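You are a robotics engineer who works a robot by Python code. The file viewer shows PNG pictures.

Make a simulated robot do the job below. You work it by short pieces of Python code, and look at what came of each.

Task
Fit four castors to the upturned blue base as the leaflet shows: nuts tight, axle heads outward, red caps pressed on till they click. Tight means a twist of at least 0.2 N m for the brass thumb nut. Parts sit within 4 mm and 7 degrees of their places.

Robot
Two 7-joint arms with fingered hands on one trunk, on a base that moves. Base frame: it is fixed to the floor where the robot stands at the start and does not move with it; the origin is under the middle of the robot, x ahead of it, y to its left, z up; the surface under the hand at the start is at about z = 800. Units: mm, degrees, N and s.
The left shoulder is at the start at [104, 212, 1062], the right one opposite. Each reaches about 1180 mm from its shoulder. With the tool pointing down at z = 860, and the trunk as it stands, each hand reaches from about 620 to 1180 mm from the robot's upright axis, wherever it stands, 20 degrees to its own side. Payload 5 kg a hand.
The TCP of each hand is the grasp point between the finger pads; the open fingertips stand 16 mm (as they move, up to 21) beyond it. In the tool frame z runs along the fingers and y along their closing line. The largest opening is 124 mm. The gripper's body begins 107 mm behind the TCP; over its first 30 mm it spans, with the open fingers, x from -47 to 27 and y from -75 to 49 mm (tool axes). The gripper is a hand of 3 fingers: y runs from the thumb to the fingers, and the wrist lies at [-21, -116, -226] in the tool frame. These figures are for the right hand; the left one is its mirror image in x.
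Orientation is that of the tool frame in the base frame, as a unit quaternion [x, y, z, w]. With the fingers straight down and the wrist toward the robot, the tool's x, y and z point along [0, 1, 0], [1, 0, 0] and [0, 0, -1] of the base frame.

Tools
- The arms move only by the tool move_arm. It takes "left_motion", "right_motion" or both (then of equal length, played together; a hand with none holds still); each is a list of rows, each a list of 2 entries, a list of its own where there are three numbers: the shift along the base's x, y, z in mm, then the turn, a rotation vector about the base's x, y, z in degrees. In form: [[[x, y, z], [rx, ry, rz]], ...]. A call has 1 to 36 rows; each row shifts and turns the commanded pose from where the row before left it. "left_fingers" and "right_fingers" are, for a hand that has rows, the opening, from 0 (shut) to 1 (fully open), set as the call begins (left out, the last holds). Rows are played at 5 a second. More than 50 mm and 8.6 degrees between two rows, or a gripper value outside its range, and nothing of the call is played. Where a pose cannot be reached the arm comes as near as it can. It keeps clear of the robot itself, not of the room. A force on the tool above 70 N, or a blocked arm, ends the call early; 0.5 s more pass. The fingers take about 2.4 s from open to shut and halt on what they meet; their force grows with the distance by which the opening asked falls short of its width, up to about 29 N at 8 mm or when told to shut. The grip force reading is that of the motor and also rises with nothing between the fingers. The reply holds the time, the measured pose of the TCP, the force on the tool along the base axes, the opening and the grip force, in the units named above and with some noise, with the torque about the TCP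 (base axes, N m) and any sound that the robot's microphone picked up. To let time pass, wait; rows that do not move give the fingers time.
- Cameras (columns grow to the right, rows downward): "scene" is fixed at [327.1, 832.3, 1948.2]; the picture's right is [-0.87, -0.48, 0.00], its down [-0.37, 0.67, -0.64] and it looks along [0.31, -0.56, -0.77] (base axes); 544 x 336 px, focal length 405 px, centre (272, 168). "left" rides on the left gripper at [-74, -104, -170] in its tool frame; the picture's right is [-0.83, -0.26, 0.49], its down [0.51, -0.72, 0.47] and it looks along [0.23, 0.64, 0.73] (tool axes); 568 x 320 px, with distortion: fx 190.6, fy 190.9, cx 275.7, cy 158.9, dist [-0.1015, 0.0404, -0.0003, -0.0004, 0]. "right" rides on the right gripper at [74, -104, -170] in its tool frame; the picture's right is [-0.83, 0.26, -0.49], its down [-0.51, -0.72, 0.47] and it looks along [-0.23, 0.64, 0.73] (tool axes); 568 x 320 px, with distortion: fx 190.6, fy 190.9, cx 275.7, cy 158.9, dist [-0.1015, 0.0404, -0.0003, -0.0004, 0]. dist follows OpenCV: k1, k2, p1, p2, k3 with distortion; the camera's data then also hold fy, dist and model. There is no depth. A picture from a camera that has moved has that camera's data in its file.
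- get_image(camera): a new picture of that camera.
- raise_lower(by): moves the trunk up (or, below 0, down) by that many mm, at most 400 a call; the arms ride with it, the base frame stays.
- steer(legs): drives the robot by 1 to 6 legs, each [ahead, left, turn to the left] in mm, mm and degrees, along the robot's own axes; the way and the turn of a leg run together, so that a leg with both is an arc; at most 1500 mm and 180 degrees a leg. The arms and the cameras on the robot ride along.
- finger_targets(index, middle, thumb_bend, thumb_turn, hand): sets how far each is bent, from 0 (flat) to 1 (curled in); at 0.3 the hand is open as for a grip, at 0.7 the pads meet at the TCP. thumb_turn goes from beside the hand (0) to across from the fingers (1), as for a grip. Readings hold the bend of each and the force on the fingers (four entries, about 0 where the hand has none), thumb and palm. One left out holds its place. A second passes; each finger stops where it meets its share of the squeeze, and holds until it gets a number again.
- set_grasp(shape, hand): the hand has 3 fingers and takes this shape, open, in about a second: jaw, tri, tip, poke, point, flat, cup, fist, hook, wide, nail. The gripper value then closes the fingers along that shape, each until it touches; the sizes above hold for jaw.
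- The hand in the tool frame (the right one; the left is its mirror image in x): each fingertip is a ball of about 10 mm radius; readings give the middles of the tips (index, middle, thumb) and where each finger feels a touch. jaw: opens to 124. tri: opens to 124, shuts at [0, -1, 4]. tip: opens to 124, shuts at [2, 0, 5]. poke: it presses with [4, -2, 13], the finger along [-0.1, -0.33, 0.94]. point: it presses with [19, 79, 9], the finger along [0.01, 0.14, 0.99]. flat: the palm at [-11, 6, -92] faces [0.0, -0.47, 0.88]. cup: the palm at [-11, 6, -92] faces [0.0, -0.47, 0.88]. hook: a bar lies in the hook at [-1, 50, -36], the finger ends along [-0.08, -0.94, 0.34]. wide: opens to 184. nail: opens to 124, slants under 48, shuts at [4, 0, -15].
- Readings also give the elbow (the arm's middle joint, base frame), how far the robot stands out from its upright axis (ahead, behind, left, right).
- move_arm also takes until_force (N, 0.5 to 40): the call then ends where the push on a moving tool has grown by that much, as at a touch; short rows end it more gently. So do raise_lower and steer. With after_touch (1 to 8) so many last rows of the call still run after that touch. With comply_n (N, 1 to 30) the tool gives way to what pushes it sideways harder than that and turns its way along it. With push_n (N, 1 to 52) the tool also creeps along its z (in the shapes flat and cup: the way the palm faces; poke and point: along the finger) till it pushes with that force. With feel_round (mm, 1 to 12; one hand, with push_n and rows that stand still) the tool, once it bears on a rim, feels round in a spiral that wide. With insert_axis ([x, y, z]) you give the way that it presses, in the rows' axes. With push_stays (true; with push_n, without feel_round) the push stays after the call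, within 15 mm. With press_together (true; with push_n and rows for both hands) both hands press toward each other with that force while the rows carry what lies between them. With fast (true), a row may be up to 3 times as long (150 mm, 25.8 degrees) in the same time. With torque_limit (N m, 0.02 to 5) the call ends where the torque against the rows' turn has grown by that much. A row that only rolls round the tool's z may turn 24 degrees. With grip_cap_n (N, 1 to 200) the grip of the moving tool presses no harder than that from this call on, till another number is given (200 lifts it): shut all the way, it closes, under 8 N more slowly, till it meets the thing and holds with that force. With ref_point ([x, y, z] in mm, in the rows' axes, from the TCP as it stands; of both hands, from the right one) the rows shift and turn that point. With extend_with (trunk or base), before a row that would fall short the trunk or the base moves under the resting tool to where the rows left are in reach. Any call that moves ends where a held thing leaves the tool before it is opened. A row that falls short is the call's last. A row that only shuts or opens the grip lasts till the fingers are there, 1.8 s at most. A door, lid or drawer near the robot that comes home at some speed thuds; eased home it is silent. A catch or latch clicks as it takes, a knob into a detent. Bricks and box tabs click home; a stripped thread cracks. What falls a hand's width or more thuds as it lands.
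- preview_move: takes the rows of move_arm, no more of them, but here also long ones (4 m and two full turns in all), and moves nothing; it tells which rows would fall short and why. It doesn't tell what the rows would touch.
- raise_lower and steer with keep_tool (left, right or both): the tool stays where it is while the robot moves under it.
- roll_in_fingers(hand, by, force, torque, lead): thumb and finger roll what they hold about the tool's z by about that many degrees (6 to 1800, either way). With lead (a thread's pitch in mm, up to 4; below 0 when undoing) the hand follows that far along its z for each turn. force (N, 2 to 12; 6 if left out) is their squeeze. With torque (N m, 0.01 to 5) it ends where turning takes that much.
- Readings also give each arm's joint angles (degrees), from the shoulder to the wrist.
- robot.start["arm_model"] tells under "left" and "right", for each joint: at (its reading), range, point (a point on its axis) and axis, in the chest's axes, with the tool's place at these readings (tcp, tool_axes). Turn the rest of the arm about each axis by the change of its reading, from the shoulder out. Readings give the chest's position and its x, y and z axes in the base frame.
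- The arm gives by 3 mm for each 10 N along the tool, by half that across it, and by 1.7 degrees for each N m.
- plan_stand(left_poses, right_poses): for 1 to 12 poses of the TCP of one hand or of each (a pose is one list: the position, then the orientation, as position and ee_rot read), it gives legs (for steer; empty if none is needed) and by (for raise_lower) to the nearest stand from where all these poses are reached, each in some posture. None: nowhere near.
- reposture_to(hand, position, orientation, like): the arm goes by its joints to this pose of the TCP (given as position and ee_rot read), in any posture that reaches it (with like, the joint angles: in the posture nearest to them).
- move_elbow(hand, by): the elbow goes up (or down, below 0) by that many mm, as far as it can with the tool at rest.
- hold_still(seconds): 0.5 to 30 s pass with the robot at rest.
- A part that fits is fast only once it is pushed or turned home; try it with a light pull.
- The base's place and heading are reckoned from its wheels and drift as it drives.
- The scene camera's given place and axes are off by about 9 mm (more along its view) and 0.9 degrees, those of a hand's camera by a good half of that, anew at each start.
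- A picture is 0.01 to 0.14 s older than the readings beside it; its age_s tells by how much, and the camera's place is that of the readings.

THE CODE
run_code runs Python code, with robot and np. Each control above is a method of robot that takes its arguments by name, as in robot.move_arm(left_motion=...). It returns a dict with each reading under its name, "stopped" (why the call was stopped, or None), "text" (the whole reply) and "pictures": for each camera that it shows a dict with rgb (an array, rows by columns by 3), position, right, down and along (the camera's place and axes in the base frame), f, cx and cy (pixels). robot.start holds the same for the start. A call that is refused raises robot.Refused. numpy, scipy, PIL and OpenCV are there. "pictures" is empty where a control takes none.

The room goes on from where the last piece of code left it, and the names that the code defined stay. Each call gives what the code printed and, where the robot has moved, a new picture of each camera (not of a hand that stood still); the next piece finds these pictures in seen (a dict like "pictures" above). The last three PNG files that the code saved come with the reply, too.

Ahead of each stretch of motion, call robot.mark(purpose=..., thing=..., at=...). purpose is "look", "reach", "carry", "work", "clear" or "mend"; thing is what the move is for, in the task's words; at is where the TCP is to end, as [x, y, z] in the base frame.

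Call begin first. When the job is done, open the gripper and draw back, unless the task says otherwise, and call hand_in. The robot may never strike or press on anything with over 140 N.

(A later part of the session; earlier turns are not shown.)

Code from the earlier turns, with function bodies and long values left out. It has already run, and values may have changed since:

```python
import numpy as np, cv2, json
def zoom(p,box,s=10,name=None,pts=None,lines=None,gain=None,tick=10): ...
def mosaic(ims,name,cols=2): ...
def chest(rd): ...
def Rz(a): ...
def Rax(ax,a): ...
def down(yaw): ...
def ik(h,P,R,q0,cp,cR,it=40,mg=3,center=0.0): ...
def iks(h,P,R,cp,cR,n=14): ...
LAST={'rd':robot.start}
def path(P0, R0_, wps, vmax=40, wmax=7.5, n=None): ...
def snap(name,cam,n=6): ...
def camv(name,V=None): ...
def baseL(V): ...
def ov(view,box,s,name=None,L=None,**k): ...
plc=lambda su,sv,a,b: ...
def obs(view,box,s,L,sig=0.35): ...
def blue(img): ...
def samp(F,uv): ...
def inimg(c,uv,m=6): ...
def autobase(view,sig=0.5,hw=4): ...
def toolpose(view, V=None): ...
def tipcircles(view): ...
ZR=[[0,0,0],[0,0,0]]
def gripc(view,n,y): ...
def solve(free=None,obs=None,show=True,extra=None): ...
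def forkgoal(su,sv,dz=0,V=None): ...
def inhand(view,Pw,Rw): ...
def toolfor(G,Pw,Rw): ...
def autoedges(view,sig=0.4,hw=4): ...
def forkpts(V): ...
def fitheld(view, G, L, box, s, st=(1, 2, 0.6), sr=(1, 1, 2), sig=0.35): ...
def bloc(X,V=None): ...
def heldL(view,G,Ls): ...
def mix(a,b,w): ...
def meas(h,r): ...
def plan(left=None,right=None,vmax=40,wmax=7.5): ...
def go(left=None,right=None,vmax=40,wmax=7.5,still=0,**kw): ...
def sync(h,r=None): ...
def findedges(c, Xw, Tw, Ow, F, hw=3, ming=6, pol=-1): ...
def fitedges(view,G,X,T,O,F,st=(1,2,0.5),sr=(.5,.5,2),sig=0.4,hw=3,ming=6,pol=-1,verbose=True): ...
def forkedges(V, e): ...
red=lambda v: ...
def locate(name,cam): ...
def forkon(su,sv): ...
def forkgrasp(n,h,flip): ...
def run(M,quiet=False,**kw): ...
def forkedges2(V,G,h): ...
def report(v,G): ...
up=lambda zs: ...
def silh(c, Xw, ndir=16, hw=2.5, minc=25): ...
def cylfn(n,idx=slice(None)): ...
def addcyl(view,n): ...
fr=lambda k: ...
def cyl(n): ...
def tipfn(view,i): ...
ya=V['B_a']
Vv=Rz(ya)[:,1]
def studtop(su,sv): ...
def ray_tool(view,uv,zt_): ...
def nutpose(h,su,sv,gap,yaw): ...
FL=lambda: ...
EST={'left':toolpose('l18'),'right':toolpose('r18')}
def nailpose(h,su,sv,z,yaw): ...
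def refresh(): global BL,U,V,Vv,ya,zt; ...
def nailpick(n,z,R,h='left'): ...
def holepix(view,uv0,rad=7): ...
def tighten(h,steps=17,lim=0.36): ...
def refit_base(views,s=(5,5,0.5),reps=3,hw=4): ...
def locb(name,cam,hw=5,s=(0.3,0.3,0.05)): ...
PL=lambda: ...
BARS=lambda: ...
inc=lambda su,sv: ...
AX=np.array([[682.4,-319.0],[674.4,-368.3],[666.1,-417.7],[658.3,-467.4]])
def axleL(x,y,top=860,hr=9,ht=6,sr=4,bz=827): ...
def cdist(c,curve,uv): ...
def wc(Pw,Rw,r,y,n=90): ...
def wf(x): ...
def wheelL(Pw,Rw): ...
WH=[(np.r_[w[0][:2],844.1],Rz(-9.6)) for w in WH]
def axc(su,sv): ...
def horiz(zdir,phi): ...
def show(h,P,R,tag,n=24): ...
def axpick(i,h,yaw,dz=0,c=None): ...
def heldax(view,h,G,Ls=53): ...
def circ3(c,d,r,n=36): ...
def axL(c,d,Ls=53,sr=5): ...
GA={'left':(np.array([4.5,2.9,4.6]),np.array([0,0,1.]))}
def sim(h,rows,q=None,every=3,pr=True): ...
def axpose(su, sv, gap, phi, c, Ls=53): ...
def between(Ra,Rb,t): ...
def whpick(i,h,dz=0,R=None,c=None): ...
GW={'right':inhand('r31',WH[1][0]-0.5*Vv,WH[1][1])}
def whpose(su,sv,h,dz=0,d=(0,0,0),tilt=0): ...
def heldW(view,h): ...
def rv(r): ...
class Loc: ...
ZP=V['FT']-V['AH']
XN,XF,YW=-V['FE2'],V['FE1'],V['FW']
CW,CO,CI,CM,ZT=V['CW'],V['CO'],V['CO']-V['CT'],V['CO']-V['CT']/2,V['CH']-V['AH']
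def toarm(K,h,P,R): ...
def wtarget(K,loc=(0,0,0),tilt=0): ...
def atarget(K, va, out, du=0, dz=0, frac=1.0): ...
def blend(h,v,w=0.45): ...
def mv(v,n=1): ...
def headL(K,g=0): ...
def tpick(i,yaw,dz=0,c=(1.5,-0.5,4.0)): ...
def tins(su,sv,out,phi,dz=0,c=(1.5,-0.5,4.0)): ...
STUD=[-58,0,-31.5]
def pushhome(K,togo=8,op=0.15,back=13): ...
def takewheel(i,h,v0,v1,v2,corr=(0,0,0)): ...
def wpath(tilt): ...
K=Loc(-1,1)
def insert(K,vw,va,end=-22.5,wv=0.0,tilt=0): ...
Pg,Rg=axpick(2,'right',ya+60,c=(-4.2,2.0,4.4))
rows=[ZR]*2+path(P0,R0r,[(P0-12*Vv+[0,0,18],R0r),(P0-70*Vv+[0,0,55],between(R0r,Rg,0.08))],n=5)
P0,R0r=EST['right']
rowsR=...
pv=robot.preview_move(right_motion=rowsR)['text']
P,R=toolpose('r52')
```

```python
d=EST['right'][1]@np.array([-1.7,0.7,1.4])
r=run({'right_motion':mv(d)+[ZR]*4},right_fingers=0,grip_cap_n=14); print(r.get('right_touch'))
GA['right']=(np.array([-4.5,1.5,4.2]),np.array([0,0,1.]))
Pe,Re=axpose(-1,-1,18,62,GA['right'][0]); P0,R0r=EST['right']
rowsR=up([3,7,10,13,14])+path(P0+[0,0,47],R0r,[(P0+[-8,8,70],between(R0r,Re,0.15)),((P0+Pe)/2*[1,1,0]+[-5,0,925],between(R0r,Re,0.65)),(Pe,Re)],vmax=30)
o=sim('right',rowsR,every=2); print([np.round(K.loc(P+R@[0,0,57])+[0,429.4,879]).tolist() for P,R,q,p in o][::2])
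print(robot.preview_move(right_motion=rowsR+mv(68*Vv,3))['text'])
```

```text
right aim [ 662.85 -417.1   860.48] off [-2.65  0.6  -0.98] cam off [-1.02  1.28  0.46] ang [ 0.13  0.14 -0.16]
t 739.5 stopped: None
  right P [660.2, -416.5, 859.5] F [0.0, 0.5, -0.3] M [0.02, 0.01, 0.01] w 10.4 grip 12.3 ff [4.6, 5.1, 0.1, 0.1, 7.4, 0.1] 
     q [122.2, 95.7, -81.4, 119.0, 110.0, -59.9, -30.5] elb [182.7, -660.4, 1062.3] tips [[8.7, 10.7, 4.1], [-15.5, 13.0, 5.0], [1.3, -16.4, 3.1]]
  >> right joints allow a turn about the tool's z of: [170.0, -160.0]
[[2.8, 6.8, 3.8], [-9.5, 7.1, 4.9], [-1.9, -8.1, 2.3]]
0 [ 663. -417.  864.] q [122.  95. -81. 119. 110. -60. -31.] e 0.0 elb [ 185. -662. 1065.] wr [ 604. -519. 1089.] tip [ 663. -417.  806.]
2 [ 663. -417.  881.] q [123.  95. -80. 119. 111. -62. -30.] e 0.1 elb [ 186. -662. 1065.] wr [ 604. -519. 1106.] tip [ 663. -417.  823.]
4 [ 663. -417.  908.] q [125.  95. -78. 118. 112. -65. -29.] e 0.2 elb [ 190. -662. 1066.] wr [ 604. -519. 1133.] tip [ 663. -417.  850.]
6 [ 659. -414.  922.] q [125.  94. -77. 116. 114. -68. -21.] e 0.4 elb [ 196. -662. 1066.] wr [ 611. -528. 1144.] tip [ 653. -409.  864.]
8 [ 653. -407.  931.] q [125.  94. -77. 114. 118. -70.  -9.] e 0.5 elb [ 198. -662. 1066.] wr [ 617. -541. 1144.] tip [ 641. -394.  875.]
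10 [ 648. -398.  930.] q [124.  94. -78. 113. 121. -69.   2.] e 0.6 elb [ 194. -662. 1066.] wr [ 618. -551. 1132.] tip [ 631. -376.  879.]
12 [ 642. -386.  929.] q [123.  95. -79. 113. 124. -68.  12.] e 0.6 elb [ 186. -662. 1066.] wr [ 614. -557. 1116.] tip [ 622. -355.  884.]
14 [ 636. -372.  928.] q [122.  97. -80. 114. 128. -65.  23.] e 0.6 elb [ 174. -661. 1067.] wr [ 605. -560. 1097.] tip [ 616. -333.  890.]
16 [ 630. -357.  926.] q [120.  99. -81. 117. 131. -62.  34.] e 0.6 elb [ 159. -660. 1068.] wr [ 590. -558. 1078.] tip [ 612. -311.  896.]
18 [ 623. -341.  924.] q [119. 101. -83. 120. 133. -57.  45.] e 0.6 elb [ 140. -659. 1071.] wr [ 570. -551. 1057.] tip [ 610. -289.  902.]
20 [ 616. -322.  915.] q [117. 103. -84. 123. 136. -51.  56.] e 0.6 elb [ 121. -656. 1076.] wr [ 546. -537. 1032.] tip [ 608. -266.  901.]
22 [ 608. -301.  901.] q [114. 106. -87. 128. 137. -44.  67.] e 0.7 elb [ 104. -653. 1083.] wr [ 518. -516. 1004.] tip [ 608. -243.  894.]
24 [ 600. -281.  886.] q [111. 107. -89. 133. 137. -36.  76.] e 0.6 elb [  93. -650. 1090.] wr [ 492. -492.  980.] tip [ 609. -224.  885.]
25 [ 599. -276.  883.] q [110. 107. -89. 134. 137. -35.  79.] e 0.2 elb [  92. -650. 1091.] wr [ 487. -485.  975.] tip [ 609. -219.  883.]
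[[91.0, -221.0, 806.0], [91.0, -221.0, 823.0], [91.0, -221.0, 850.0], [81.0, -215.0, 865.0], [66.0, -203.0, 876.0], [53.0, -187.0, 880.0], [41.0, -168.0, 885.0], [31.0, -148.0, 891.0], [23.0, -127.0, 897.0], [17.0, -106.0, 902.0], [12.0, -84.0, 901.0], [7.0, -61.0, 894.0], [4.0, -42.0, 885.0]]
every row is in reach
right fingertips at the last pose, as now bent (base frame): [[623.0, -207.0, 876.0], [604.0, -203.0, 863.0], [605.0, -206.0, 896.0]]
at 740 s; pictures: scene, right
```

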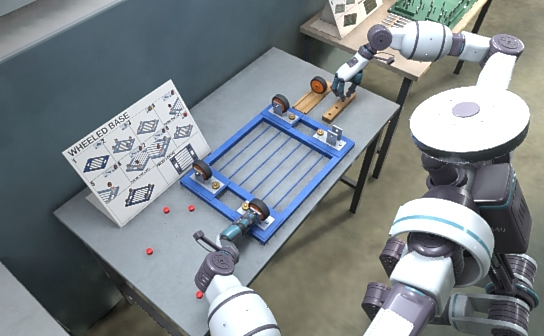

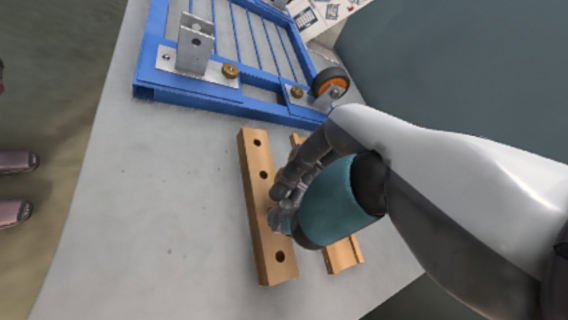

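```python
GA['right']=(np.array([-3.9,0.9,3.8]),np.array([0,0,1.]))
P0,R0l=EST['left']; Pw,Rw=whpick(2,'left',70)
rowsL=path(P0,R0l,[(P0+18*Vv+[0,0,8],R0l),(P0+22*Vv+[0,0,62],between(R0l,Rw,0.12))],n=6)
Pe,Re=axpose(-1,-1,18,62,GA['right'][0])
robot.mark(purpose='carry',thing='axle',at=Pe.tolist())
r=run({'right_motion':up([3,7,11,13,12,8]),'left_motion':rowsL},right_fingers=0,grip_cap_n=15,quiet=True); print(r.get('right_touch'))
P0,R0r=EST['right']
rowsR=path(P0,R0r,[(P0+[-8,8,16],between(R0r,Re,0.15)),((P0+Pe)/2*[1,1,0]+[-5,0,925],between(R0r,Re,0.65)),(Pe,Re)],vmax=30)
P0,R0l=EST['left']
rowsL=path(P0,R0l,[(P0+[0,-35,42],between(R0l,Rw,0.18)),(np.array([740,-20,1000.]),between(R0l,Rw,0.66)),(Pw+[-8,100,60],between(R0l,Rw,0.95)),(Pw,Rw)],vmax=36)
print(len(rowsR),len(rowsL)); N=max(len(rowsR)+4,len(rowsL)); rowsR+=[ZR]*(N-len(rowsR)); rowsL=path(P0,R0l,[(P0+[0,-35,42],between(R0l,Rw,0.18)),(np.array([740,-20,1000.]),between(R0l,Rw,0.66)),(Pw+[-8,100,60],between(R0l,Rw,0.95)),(Pw,Rw)],vmax=36,n=N)
oR=sim('right',rowsR,pr=False); oL=sim('left',rowsL)
def segs(h,o):
    P,R,q,pts=o; sx=1 if h=='right' else -1
    return [(pts[3],pts[5],62),(pts[5],P+R@[0,0,-90],45),(P+R@[0,0,-90],P,35),(P+R@[0,-90,-190],P+R@[74*sx,-104,-170],22)]
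def gap(oL,oR):
    g=1e9
    for a,b,r1 in segs('left',oL):
        for c,d,r2 in segs('right',oR):
            t=np.linspace(0,1,15)[:,None]; A_=a+t*(b-a); B_=c+t*(d-c); g=min(g,np.linalg.norm(A_[:,None]-B_[None],axis=-1).min()-r1-r2)
    return round(g)
print([gap(a,b) for a,b in zip(oL,oR)])
o2=sim('left',rowsL+up([-35,-35]),pr=False); print(gap(o2[-1],oR[-1]))
print(robot.preview_move(left_motion=rowsL,right_motion=rowsR)['text'])
```

```text
[[3.2, 6.5, 5.2], [-10.6, 6.9, 5.0], [-2.8, -7.9, 3.8]]
21 25
0 [702. 295. 954.] q [110.  83. -68. 115. 128. -62.  76.] e 0.8 elb [ 283.  712. 1044.] wr [ 676.  513. 1083.] tip [686. 240. 941.]
3 [703. 241. 989.] q [117.  75. -65. 119. 114. -70.  81.] e 0.0 elb [ 344.  696. 1046.] wr [ 679.  429. 1159.] tip [684. 194. 961.]
6 [716. 142. 996.] q [124.  62. -67. 122. 100. -75.  88.] e 0.0 elb [ 449.  647. 1055.] wr [ 684.  298. 1195.] tip [697. 104. 957.]
9 [ 734.   26. 1000.] q [130.  44. -72. 120.  87. -81.  93.] e 0.0 elb [ 559.  551. 1086.] wr [ 686.  147. 1218.] tip [717.  -1. 952.]
12 [748. -80. 999.] q [135.  29. -76. 114.  80. -85.  94.] e 0.0 elb [ 625.  442. 1120.] wr [ 683.   15. 1226.] tip [735. -99. 946.]
15 [ 761. -185.  995.] q [138.  14. -81. 104.  74. -87.  93.] e 0.0 elb [ 657.  327. 1147.] wr [ 683. -109. 1224.] tip [ 752. -198.  939.]
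18 [ 773. -288.  986.] q [140.   0. -84.  91.  71. -87.  88.] e 0.0 elb [ 660.  211. 1166.] wr [ 681. -229. 1215.] tip [ 768. -295.  928.]
21 [ 782. -383.  964.] q [141. -13. -88.  77.  68. -85.  83.] e 0.0 elb [ 640.  104. 1165.] wr [ 677. -337. 1191.] tip [ 781. -385.  906.]
24 [ 787. -445.  918.] q [134. -20. -86.  68.  59. -86.  79.] e 10.9 elb [ 620.   45. 1155.] wr [ 680. -394. 1143.] tip [ 787. -445.  860.]
[636, 626, 609, 583, 551, 514, 473, 431, 388, 346, 307, 270, 234, 201, 170, 145, 128, 120, 124, 134, 132, 114, 97, 89, 86]
41
every row is in reach
left fingertips at the last pose, as now bent (base frame): [[791.0, -455.0, 914.0], [794.0, -432.0, 915.0], [782.0, -443.0, 917.0]]
right fingertips at the last pose, as now bent (base frame): [[612.0, -273.0, 876.0], [591.0, -270.0, 863.0], [593.0, -272.0, 895.0]]
at 742 s; pictures: scene, right, left
```

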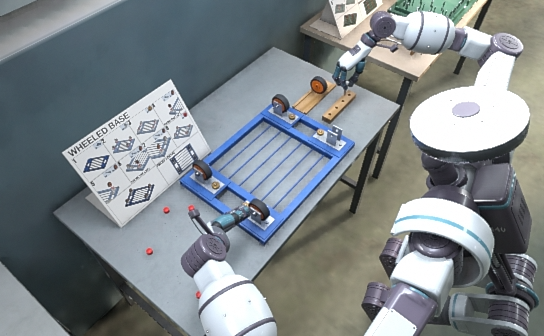

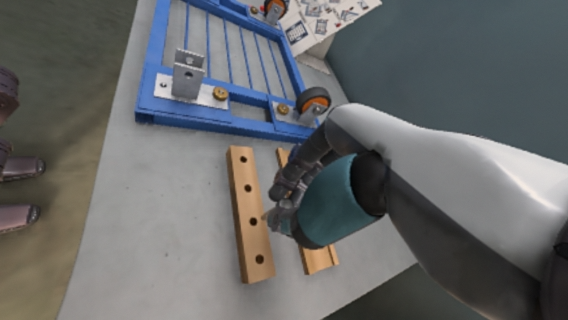

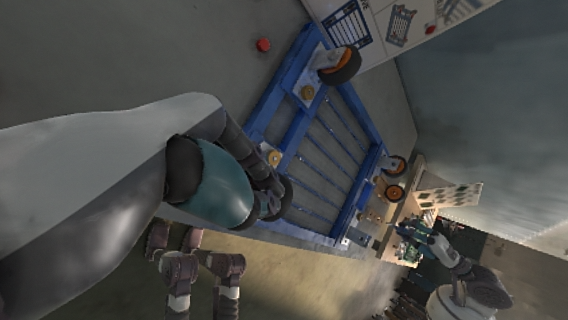

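```python
rd=LAST['rd']; cp,cR=chest(rd)
for t in (0,15,30):
    P,R=whpick(2,'left',0,R=Rax(Vv,t)@down(-9.6))
    S=[(round(p[3][2]),np.round(q).tolist(),np.round(p[3]).tolist()) for q,p in iks('left',P,R,cp,cR,40) if q[5]<0]; S.sort()
    print(t); [print('  ',s) for s in S[::3]]
print(robot.preview_move(left_motion=rowsL+up([-35,-35]),right_motion=rowsR+[ZR]*2)['text'])
```

```text
0
15
30
every row is in reach
left fingertips at the last pose, as now bent (base frame): [[791.0, -455.0, 844.0], [794.0, -432.0, 845.0], [782.0, -443.0, 847.0]]
right fingertips at the last pose, as now bent (base frame): [[612.0, -273.0, 876.0], [592.0, -270.0, 863.0], [593.0, -272.0, 895.0]]
at 744 s; pictures: scene
```

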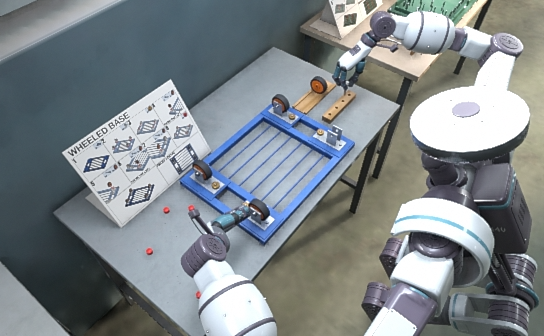

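```python
for t in (-15,0,15):
  for dz in (70,0):
    P,R=whpick(2,'left',dz,R=Rax(Vv,t)@down(-9.6)); out=[]
    for q1 in (100,115,130,145,160):
        q0=np.array([q1,-18,-86,68,59,-86,79.])
        for mg in (4,3,2,1,0):
            q,e,p=ik('left',P,R,q0,cp,cR,it=150,mg=mg)
            if e<1.5: out.append((mg,np.round(q).tolist(),np.round(p[3]).tolist())); break
    print(t,dz,out[:5])
print(rd['chest position'],rd['chest axes'])
```

```text
-15 70 [(3, [129.0, -20.0, -85.0, 76.0, 38.0, -90.0, 84.0], [632.0, 46.0, 1071.0]), (3, [132.0, -20.0, -88.0, 76.0, 42.0, -88.0, 87.0], [631.0, 48.0, 1094.0]), (3, [136.0, -20.0, -91.0, 76.0, 46.0, -85.0, 89.0], [628.0, 48.0, 1118.0]), (3, [139.0, -20.0, -94.0, 76.0, 50.0, -83.0, 91.0], [624.0, 47.0, 1140.0]), (3, [141.0, -20.0, -97.0, 76.0, 53.0, -81.0, 93.0], [620.0, 45.0, 1157.0])]
-15 0 [(3, [124.0, -20.0, -90.0, 76.0, 35.0, -87.0, 87.0], [632.0, 48.0, 1033.0]), (3, [128.0, -20.0, -93.0, 76.0, 39.0, -85.0, 90.0], [632.0, 47.0, 1056.0]), (3, [131.0, -20.0, -96.0, 76.0, 42.0, -83.0, 93.0], [631.0, 45.0, 1081.0]), (3, [132.0, -20.0, -97.0, 77.0, 44.0, -82.0, 94.0], [630.0, 45.0, 1090.0]), (3, [132.0, -20.0, -97.0, 77.0, 44.0, -82.0, 94.0], [630.0, 45.0, 1089.0])]
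0 70 [(1, [129.0, -22.0, -80.0, 66.0, 51.0, -90.0, 75.0], [624.0, 30.0, 1076.0]), (1, [131.0, -22.0, -82.0, 66.0, 54.0, -89.0, 76.0], [624.0, 31.0, 1088.0]), (1, [134.0, -22.0, -85.0, 66.0, 58.0, -87.0, 78.0], [623.0, 33.0, 1106.0]), (1, [136.0, -21.0, -89.0, 66.0, 62.0, -84.0, 79.0], [621.0, 34.0, 1125.0]), (1, [139.0, -21.0, -92.0, 66.0, 66.0, -82.0, 81.0], [618.0, 35.0, 1144.0])]
0 0 [(1, [123.0, -22.0, -83.0, 67.0, 47.0, -88.0, 77.0], [625.0, 33.0, 1031.0]), (1, [126.0, -21.0, -86.0, 67.0, 51.0, -86.0, 79.0], [626.0, 35.0, 1050.0]), (1, [129.0, -21.0, -90.0, 67.0, 55.0, -84.0, 81.0], [627.0, 35.0, 1069.0]), (1, [132.0, -21.0, -93.0, 67.0, 59.0, -81.0, 82.0], [625.0, 35.0, 1089.0]), (1, [135.0, -22.0, -96.0, 67.0, 63.0, -79.0, 84.0], [623.0, 33.0, 1109.0])]
15 70 []
15 0 []
[178.1, 29.5, 1070.5] [[0.7925, 0.0017, -0.6099], [-0.0022, 1.0, 0.0], [0.6099, 0.0014, 0.7925]]
at 744 s; pictures: none, as the robot has not moved
```

```python
Pw,Rw=whpick(2,'left',70,R=Rax(Vv,-5)@down(-9.6)); P0,R0l=EST['left']
rowsL=path(P0,R0l,[(P0+[0,-35,42],between(R0l,Rw,0.18)),(np.array([740,-20,1000.]),between(R0l,Rw,0.66)),(Pw+[-8,100,60],between(R0l,Rw,0.95)),(Pw,Rw)],vmax=36,n=N)
pv=robot.preview_move(left_motion=rowsL+up([-35,-35]),right_motion=rowsR+[ZR]*2)['text']; print(pv); assert 'every row' in pv
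robot.mark(purpose='reach',thing='wheel',at=(Pw-[0,0,70]).tolist())
r=run({'left_motion':rowsL,'right_motion':rowsR},left_fingers=0.70); print(r.get('right_touch'))
snap('l74','left'); snap('r53','right')
K=Loc(-1,-1); K.setA(GA['right'][0])
mosaic([K.ov('r53',(200,160,300,260),8,va='r53',gain=1),ov('l74',(230,150,363,283),6,L=wheelL(*WH[2]))],'a.png')
```

```text
every row is in reach
left fingertips at the last pose, as now bent (base frame): [[791.0, -455.0, 845.0], [794.0, -433.0, 846.0], [782.0, -444.0, 847.0]]
right fingertips at the last pose, as now bent (base frame): [[612.0, -273.0, 876.0], [592.0, -270.0, 863.0], [593.0, -272.0, 895.0]]
left aim [ 786.57 -445.33  918.09] off [ 4.03 -0.27  0.71] cam off [ 2.7  -0.76  1.1 ] ang [0.04 0.11 0.06]
right aim [ 598.46 -275.74  881.82] off [ 0.64  0.84 -1.82] cam off [ 0.99 -1.2  -2.16] ang [-0.17 -0.24  0.05]
t 751.6 stopped: None
  left P [790.6, -445.6, 918.8] F [-0.2, 0.2, -0.1] M [0.01, 0.04, 0.0] w 86.1 grip 0.0 ff [0.0, 0.1, 0.0, 0.0, 0.1, 0.0] 
     q [139.2, -21.0, -93.0, 68.9, 61.2, -81.0, 84.0] elb [620.2, 37.4, 1143.0] tips [[-7.7, 53.0, 4.9], [16.2, 52.6, 5.4], [-0.1, -53.9, 3.0]]
  right P [599.1, -274.9, 880.0] F [-0.2, 0.4, -0.6] M [0.0, 0.01, 0.0] w 8.7 grip 12.5 ff [6.2, 8.6, 0.0, 0.0, 9.2, 0.0] 
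     q [113.1, 107.2, -91.9, 133.6, 135.4, -34.9, 79.4] elb [89.5, -649.9, 1085.8] tips [[7.6, 10.9, 5.7], [-14.8, 12.0, 4.9], [1.3, -16.4, 3.1]]
  >> left joints allow a turn about the tool's z of: [110.0, -10.0]
  >> right joints allow a turn about the tool's z of: [100.0, -60.0]
[[1.4, 6.9, 3.8], [-11.0, 7.7, 4.1], [-2.1, -7.9, 2.6]]
at 752 s; pictures: scene, right, left, a.png
```

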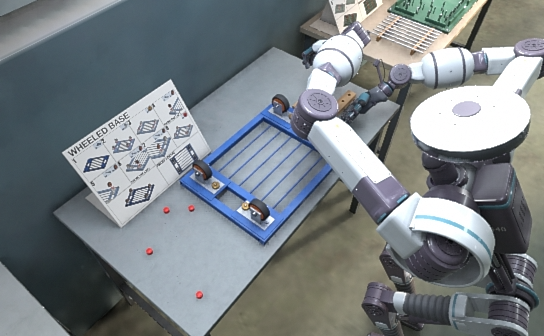

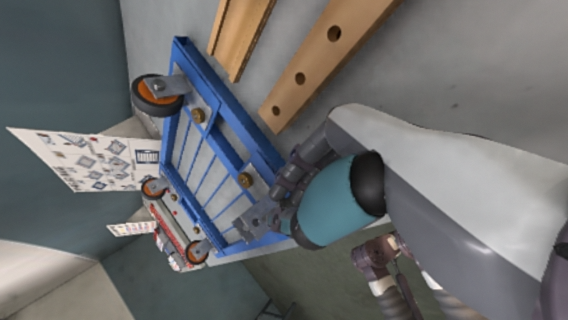

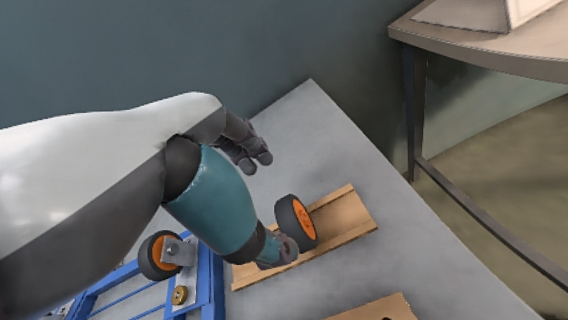

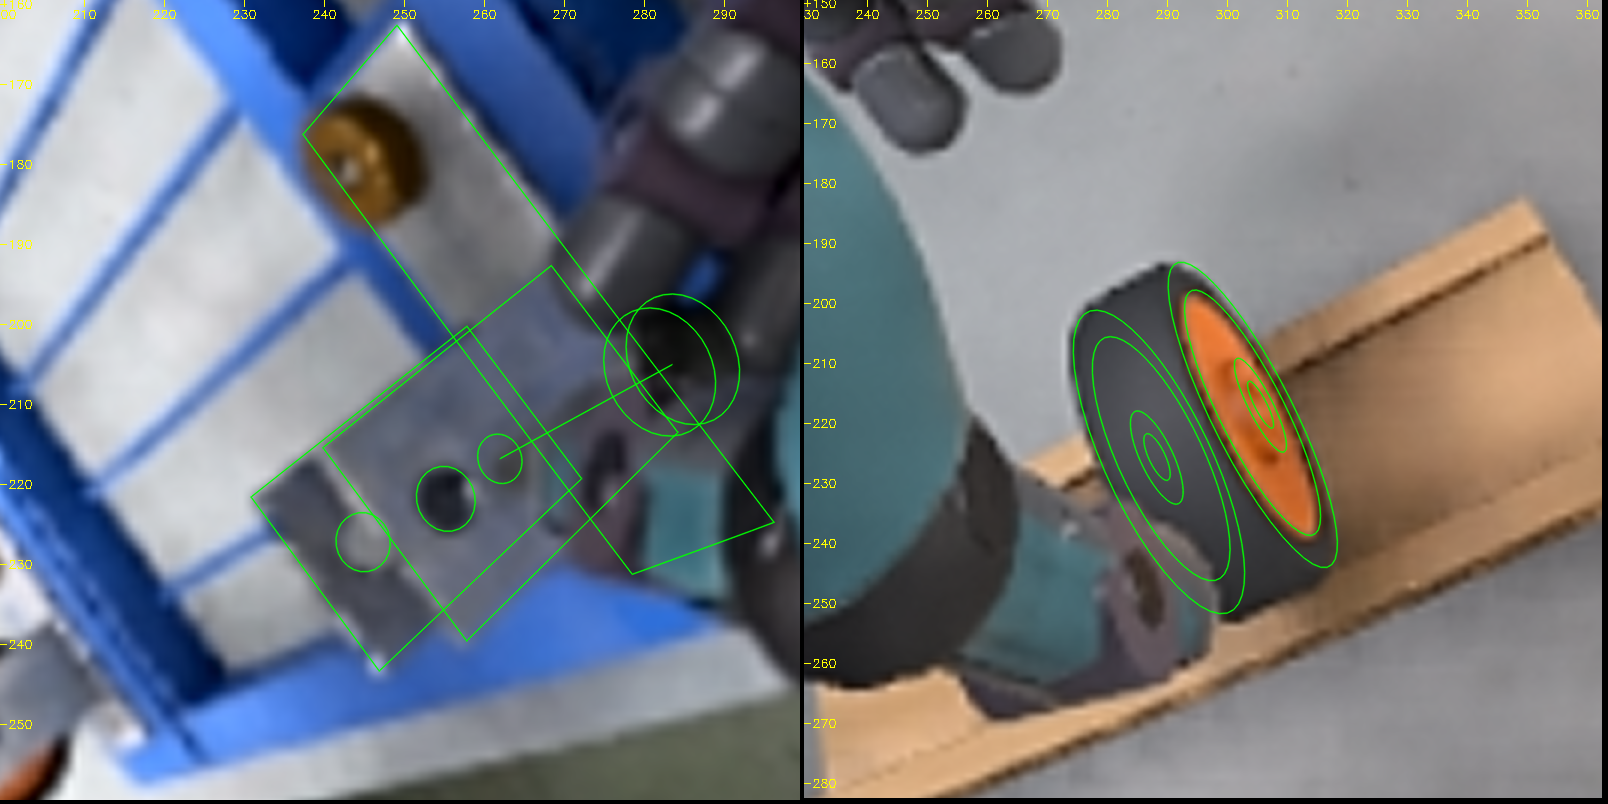

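```python
h='left'; blend(h,'l74',0.6); Pg,Rg=whpick(2,h,R=Rax(Vv,-5)@down(-9.6),c=(3.2,0,4.0))
r=go(left=[(Pg,Rg)],vmax=14,still=1)
snap('l75',h,3); P,R=toolpose('l75'); c=R.T@(WH[2][0]-P); print(c)
assert not r['stopped'] and abs(c[0]-3.2)<3 and abs(c[1])<3.5
e=R@np.array([c[0]-3.2,c[1],0])*0.7 if np.hypot(c[0]-3.2,c[1])>1 else np.zeros(3)
r=run({h+'_motion':mv(e)+[ZR]*5},grip_cap_n=14,left_fingers=0); print(r.get('left_touch'),r.get('right_touch'))
snap('l76',h,4); GW[h]=inhand('l76',*WH[2]); print(GW[h][0])
ov('l76',(215,140,335,270),6,'a.png',L=wheelL(*WH[2]))
```

```text
left aim [ 786.62 -445.04  848.09] off [-0.32  0.74  0.21] cam off [-0.07  0.45  1.87] ang [-0.02  0.19  0.04]
t 753.5 stopped: None
  left P [786.3, -444.3, 848.3] F [0.1, 0.3, 0.6] M [0.03, -0.01, 0.03] w 86.1 grip 0.1 ff [0.0, 0.0, 0.0, 0.0, 0.0, 0.0] 
     q [129.7, -20.4, -91.7, 70.7, 51.2, -83.0, 84.7] elb [629.9, 40.4, 1076.0] tips [[-7.7, 53.0, 4.9], [16.2, 52.6, 5.4], [-0.1, -53.9, 3.0]]
  >> left joints allow a turn about the tool's z of: [110.0, -10.0]
[ 2.78 -0.    5.87]
left aim [ 786.61 -444.93  848.55] off [-0.61  0.73  0.05] cam off [-0.34  0.42  1.6 ] ang [-0.01  0.14  0.03]
t 755.6 stopped: None
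  left P [786.0, -444.2, 848.6] F [-1.3, 0.4, -0.1] M [-0.02, -0.01, 0.0] w 67.7 grip 14.1 ff [8.8, 4.4, 0.0, 0.0, 13.9, 0.1] 
     q [129.7, -20.4, -91.7, 70.7, 51.2, -83.0, 84.7] elb [629.9, 40.4, 1076.0] tips [[-9.0, 42.9, 4.9], [15.4, 44.0, 5.4], [0.6, -44.9, 4.1]]
  >> left joints allow a turn about the tool's z of: [110.0, -10.0]
[[-7.8, 35.8, 5.5], [13.7, 36.0, 4.9], [-0.1, -37.4, 4.5]] [[1.8, 7.2, 4.2], [-10.9, 6.6, 4.8], [-1.6, -8.0, 3.2]]
[2.74 0.28 6.09]
at 756 s; pictures: scene, left, a.png
```

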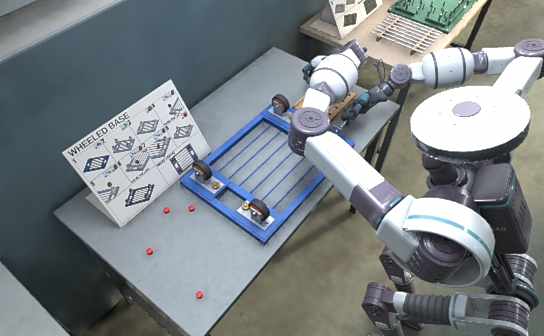

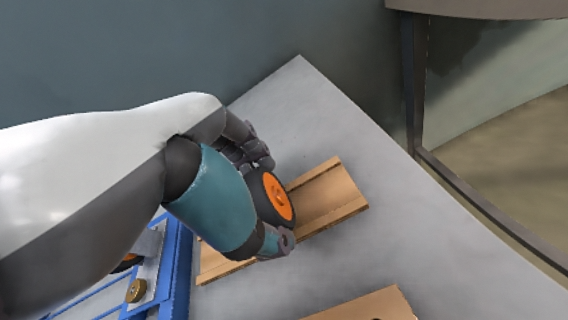

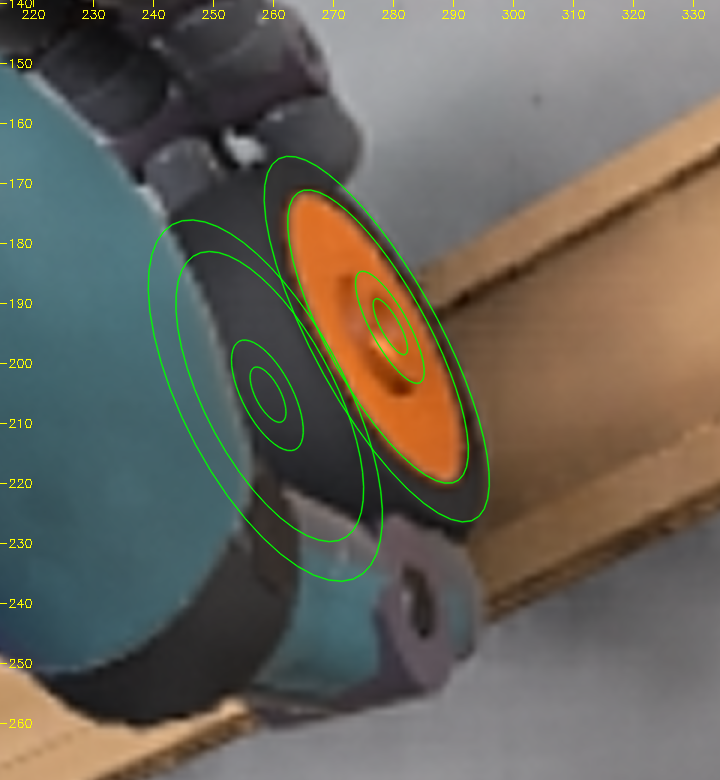

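```python
GW['left']=(np.array([2.8,-0.4,5.3]),GW['left'][1])
P0,R0l=EST['left']; Pe,Re=whpose(-1,-1,'left',60,tilt=13)
rows=path(P0,R0l,[(P0+[0,6,48],R0l),(np.array([765,-345,952.]),between(R0l,Re,0.35)),(np.array([685,-215,956.]),between(R0l,Re,0.85)),(Pe,Re)],vmax=32)
oL=sim('left',rows); oR=sim('right',[ZR],pr=False); print([gap(a,oR[0]) for a in oL]); print(gap(sim('left',rows+up([-30,-30]),pr=False)[-1],sim('right',mv(68*Vv,3),pr=False)[-1]))
pv=robot.preview_move(left_motion=rows)['text']; print(pv); assert 'every row' in pv
robot.mark(purpose='carry',thing='wheel',at=(Pe-[0,0,60]).tolist())
r=run({'left_motion':rows+[ZR]}); print(r.get('right_touch'),r.get('left_touch'))
snap('l77','left'); snap('r54','right')
K=Loc(-1,-1); K.setW(GW['left']); K.setA([-4.4,0.6,3.8])
mosaic([K.ov('l77',(250,145,370,275),7,vw='l77',va='r54',gain=1),K.ov('r54',(165,160,295,290),7,vw='l77',va='r54',gain=1)],'a.png')
zoom(camv('l77'),(250,145,370,275),9,'b.png',gain=1); zoom(camv('r54'),(165,160,295,290),9,'c.png',gain=1)
```

```text
0 [ 787. -444.  865.] q [130. -20. -90.  71.  51. -84.  84.] e 1.7 elb [ 631.   44. 1079.] wr [ 657. -398. 1080.] tip [ 791. -445.  808.]
3 [ 781. -408.  929.] q [134. -16. -85.  76.  56. -89.  82.] e 0.9 elb [ 641.   76. 1112.] wr [ 659. -365. 1149.] tip [ 784. -408.  871.]
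6 [ 757. -323.  953.] q [134.  -6. -82.  90.  60. -94.  83.] e 0.6 elb [ 662.  156. 1120.] wr [ 649. -282. 1180.] tip [ 756. -323.  895.]
9 [ 712. -242.  956.] q [133.   3. -80. 103.  65. -98.  86.] e 0.7 elb [ 670.  230. 1115.] wr [ 619. -204. 1189.] tip [ 708. -242.  898.]
12 [ 647. -195.  951.] q [ 132.    7.  -78.  114.   70. -103.   92.] e 0.9 elb [ 670.  264. 1108.] wr [ 566. -158. 1190.] tip [ 639. -194.  894.]
14 [ 613. -186.  944.] q [ 132.    7.  -77.  118.   71. -104.   96.] e 0.2 elb [ 671.  264. 1104.] wr [ 535. -150. 1184.] tip [ 605. -185.  887.]
[29, 46, 62, 70, 81, 93, 103, 94, 80, 70, 62, 55, 47, 42, 41]
-47
every row is in reach
left fingertips at the last pose, as now bent (base frame): [[651.0, -203.0, 933.0], [656.0, -179.0, 933.0], [567.0, -179.0, 946.0]]
left aim [ 612.71 -185.94  944.39] off [-0.31 -0.16  0.01] cam off [-0.38 -0.73 -1.19] ang [-0.27 -0.12  0.  ]
t 759.1 stopped: None
  left P [612.4, -186.1, 944.4] F [0.1, 0.1, -0.8] M [0.0, -0.01, -0.02] w 67.9 grip 13.6 ff [8.9, 4.5, 0.0, 0.0, 13.4, 0.0] 
     q [140.3, 8.3, -84.4, 118.6, 76.1, -95.1, 99.3] elb [658.9, 275.9, 1169.9] tips [[-9.0, 42.9, 4.9], [15.4, 44.0, 5.4], [0.6, -44.9, 4.1]]
  >> left joints allow a turn about the tool's z of: [250.0, -100.0]
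[[2.6, 5.2, 3.9], [-11.1, 8.2, 4.7], [-2.4, -7.0, 2.8]] [[-7.8, 35.8, 5.5], [14.3, 36.0, 4.5], [0.0, -36.9, 4.2]]
at 759 s; pictures: scene, left, a.png, b.png, c.png
```

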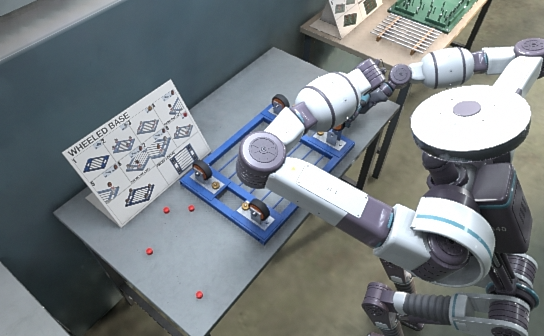

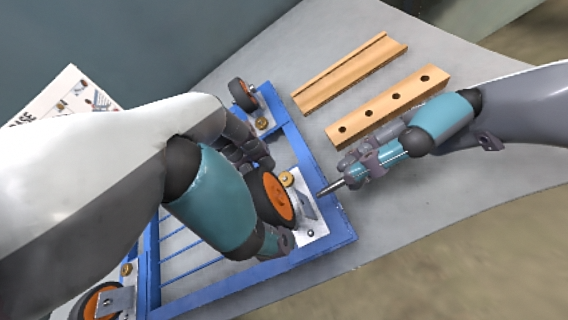

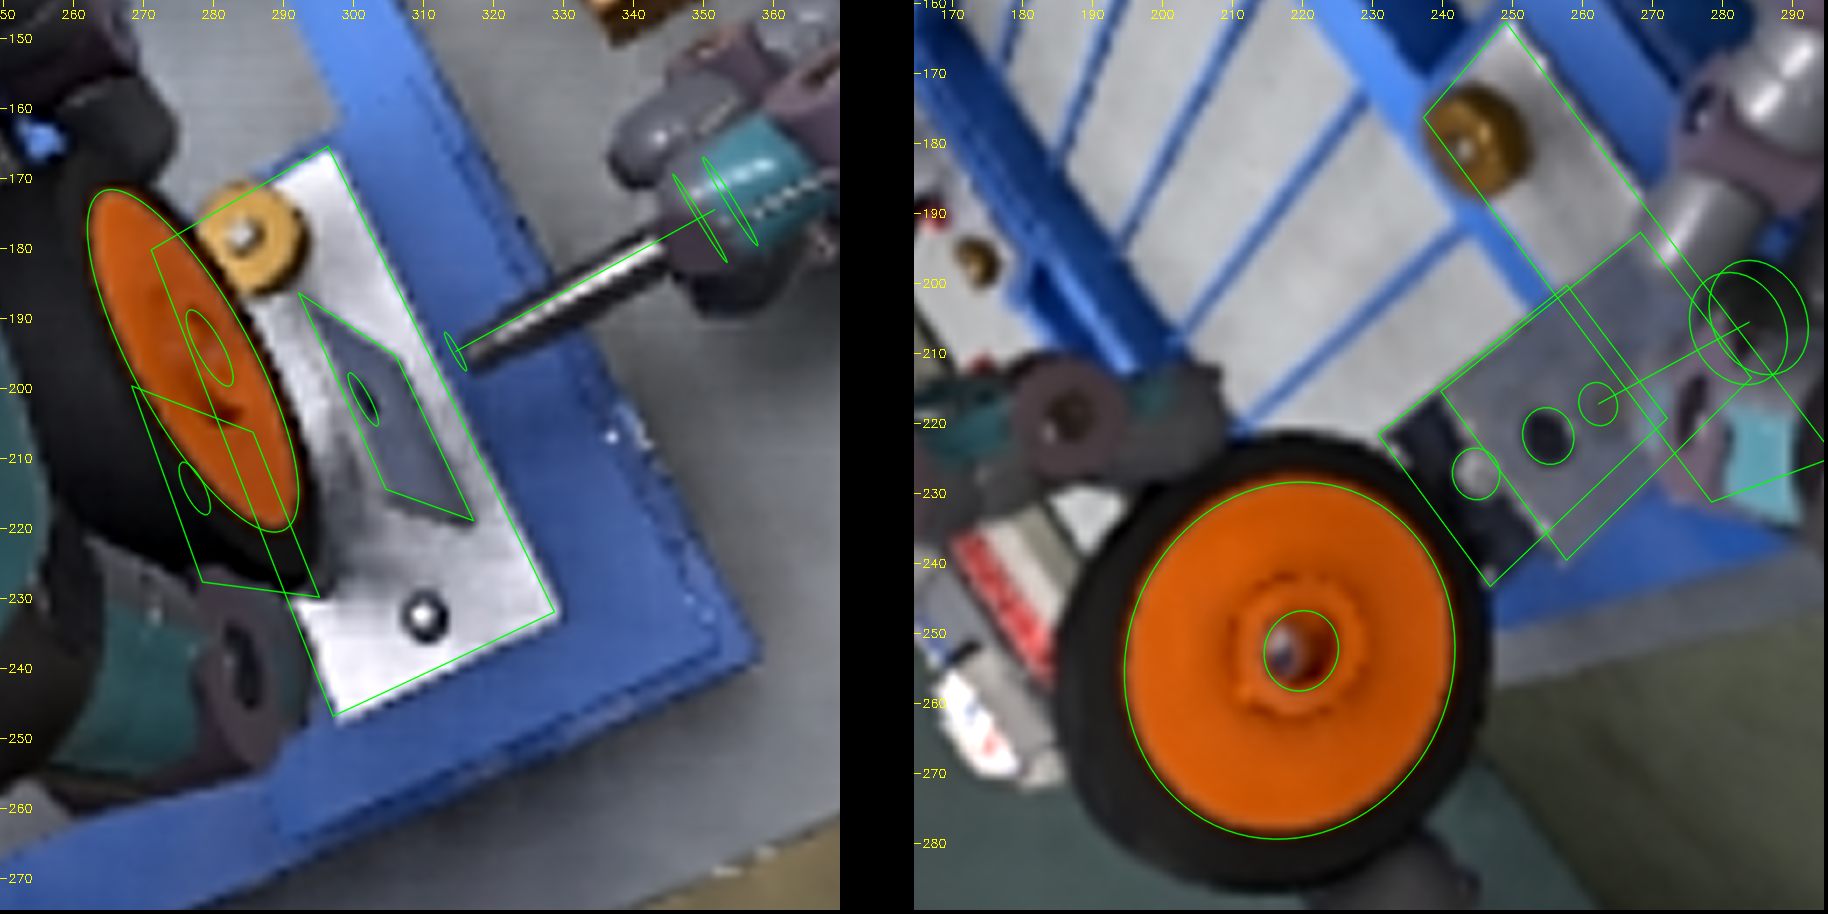

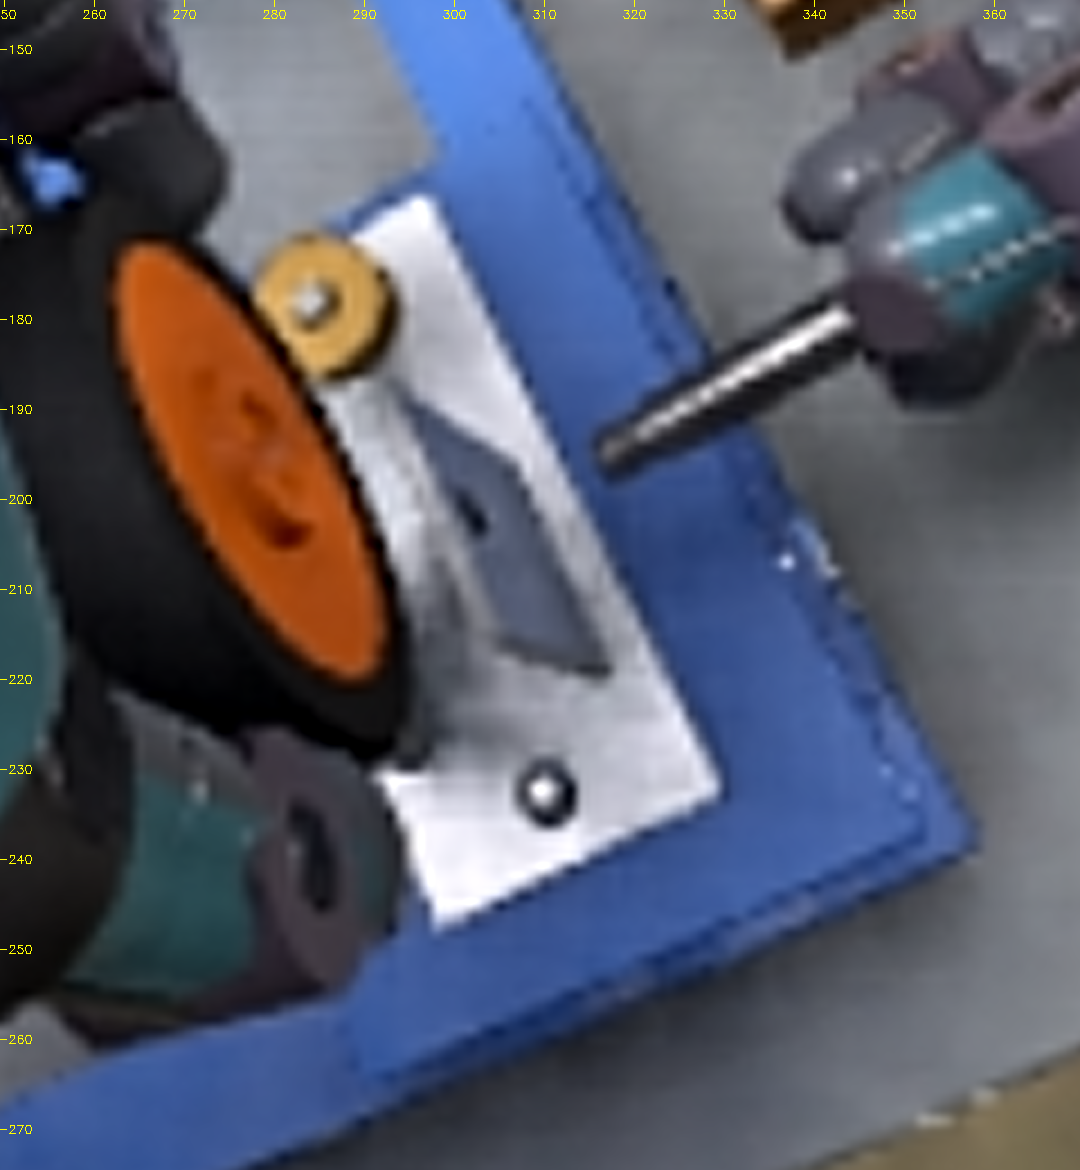

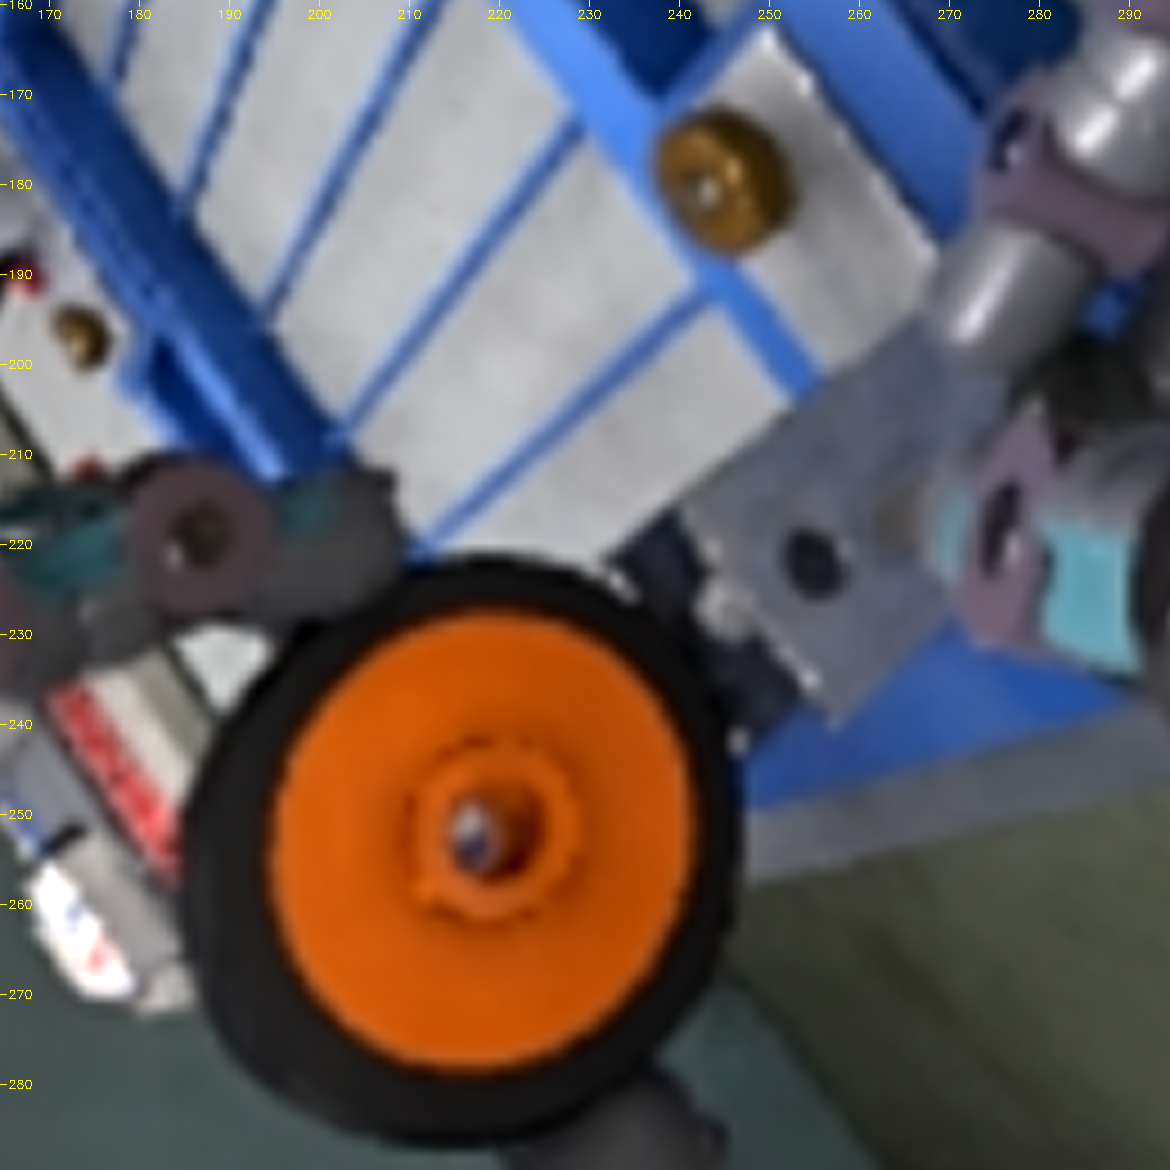

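```python
K.add('l77',(250,145),9,[('p',[XF,YW,ZP],(724,794)),('p',[XF,-YW,ZP],(438,930)),('p',[XN,YW,ZP],(428,193)),('p',STUD,(313,300),0.6),('p',[CW,CO,ZP],(612,674),.5),('p',[CW,CM,ZT],(487,648),.6),('p',[-CW,CO,ZP],(522,467),.5),('p',[0,CO,0],(466,507),.5),
 ('o',1,[(143,240),(115,285),(135,390),(195,520),(275,630),(352,684),(388,640),(365,535),(300,400),(220,288)]),('ax',0,[(845,320),(730,388),(612,455)],0.4),('tip',0,(597,463),0.8)],other='r54')
K.add('r54',(165,160),9,[('p',[XN,YW,ZP],(768,24),.5),('p',STUD,(702,192),.7),('p',[0,CM,0],(815,564)),('p',[CW,CM,ZT],(833,727),.5),('p',[-CW,CM,ZT],(680,508),.5),('p',[CW,-CM,ZT],(742,752),.6),('p',[-CW,-CM,ZT],(607,565),.6),
 ('o',1,[(270,865),(300,745),(385,645),(500,608),(605,640),(675,725),(695,830),(662,945),(575,1040),(465,1074),(360,1045),(290,965)]),('h',1,[(446,835),(497,780),(543,830),(492,881)]),('tip',1,(893,522),0.7)],other='l77')
K.solve(); K.report('l77','r54')
```

```text
cost 21.4 n 63 {'wt': [-0.26, -0.07, -0.18], 'wr': [0.05, 0.09, 0.06], 'wo': [28.6, 11.56, 6.38, 13.44], 'ac': [-4.68, 0.56, 3.52], 'ad': [-1.34, -0.06], 'al': [52.82], 'leftt': [1.21, 0.33, -0.5], 'leftr': [0.12, -0.22, -0.04], 'rightt': [0.75, 1.09, -0.38], 'rightr': [0.08, -0.16, 0.15]}
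 big l77 p [0, np.float64(18.895819306545267), 0] [0.9 1.3]
wheel u,v,z, du/dv,dz/dv [ 0.97 -0.47 58.45  0.12  0.  ] sd [0.35 0.65 0.45 0.45 0.45]
tip   u,v,z, du/dv,dz/dv [ -0.5  -37.38  -3.17  -1.41  -0.59] sd [0.51 0.91 1.05 0.79 1.24]
at 759 s; pictures: none, as the robot has not moved
```

```python
blend('left','l77'); blend('right','r54')
W=[wtarget(K,(0,0,46),13),wtarget(K,(0,0,20),13),wtarget(K,(0,0,0),13)]; A=[atarget(K,'r54',25,frac=0.8)]
r=go(left=W,right=A,vmax=6,still=1,until_force=4)
snap('l78','left'); snap('r55','right'); K.view('l78'); K.view('r55'); K.solve(False); K.report('l78','r55')
zoom(camv('l78'),(250,135,350,255),9,'b.png',gain=1); zoom(camv('r55'),(210,155,300,255),11,'c.png',gain=1)
```

```text
left aim [ 611.59 -186.    884.7 ] off [ 0.11 -0.3  -1.2 ] cam off [ 0.09  0.04 -1.19] ang [-0.03 -0.29 -0.3 ]
right aim [ 600.89 -264.93  882.37] off [ 0.81 -0.77 -0.67] cam off [ 0.81 -0.09 -0.39] ang [0.2  0.06 0.15]
t 762.1 stopped: None
  left P [611.7, -186.3, 883.5] F [0.3, 0.6, -0.7] M [-0.01, 0.0, 0.01] w 67.1 grip 14.4 ff [9.7, 4.9, 0.0, 0.0, 13.8, 0.0] 
     q [136.6, 8.0, -88.8, 120.3, 70.6, -93.2, 101.6] elb [666.7, 273.3, 1135.3] tips [[-8.1, 42.5, 5.0], [15.4, 44.0, 5.4], [-0.8, -45.4, 3.5]]
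  right P [601.7, -265.7, 881.7] F [0.3, 0.4, -0.9] M [-0.05, -0.02, 0.01] w 10.4 grip 14.8 ff [6.8, 10.1, 0.0, 0.0, 12.0, 0.0] 
     q [112.3, 106.6, -91.5, 134.8, 134.5, -32.3, 81.4] elb [96.0, -650.4, 1085.9] tips [[8.0, 9.5, 3.2], [-16.4, 13.1, 4.2], [1.2, -15.1, 1.7]]
  >> left joints allow a turn about the tool's z of: [250.0, -110.0]
  >> right joints allow a turn about the tool's z of: [100.0, -60.0]
wheel u,v,z, du/dv,dz/dv [ 0.12  0.06 -1.19  0.3   0.02] sd [0.89 1.03 0.93 0.45 0.45]
tip   u,v,z, du/dv,dz/dv [  0.66 -24.95  -0.2   -0.44   0.06] sd [0.97 1.21 1.33 0.8  1.24]
at 762 s; pictures: scene, right, left, b.png, c.png
```

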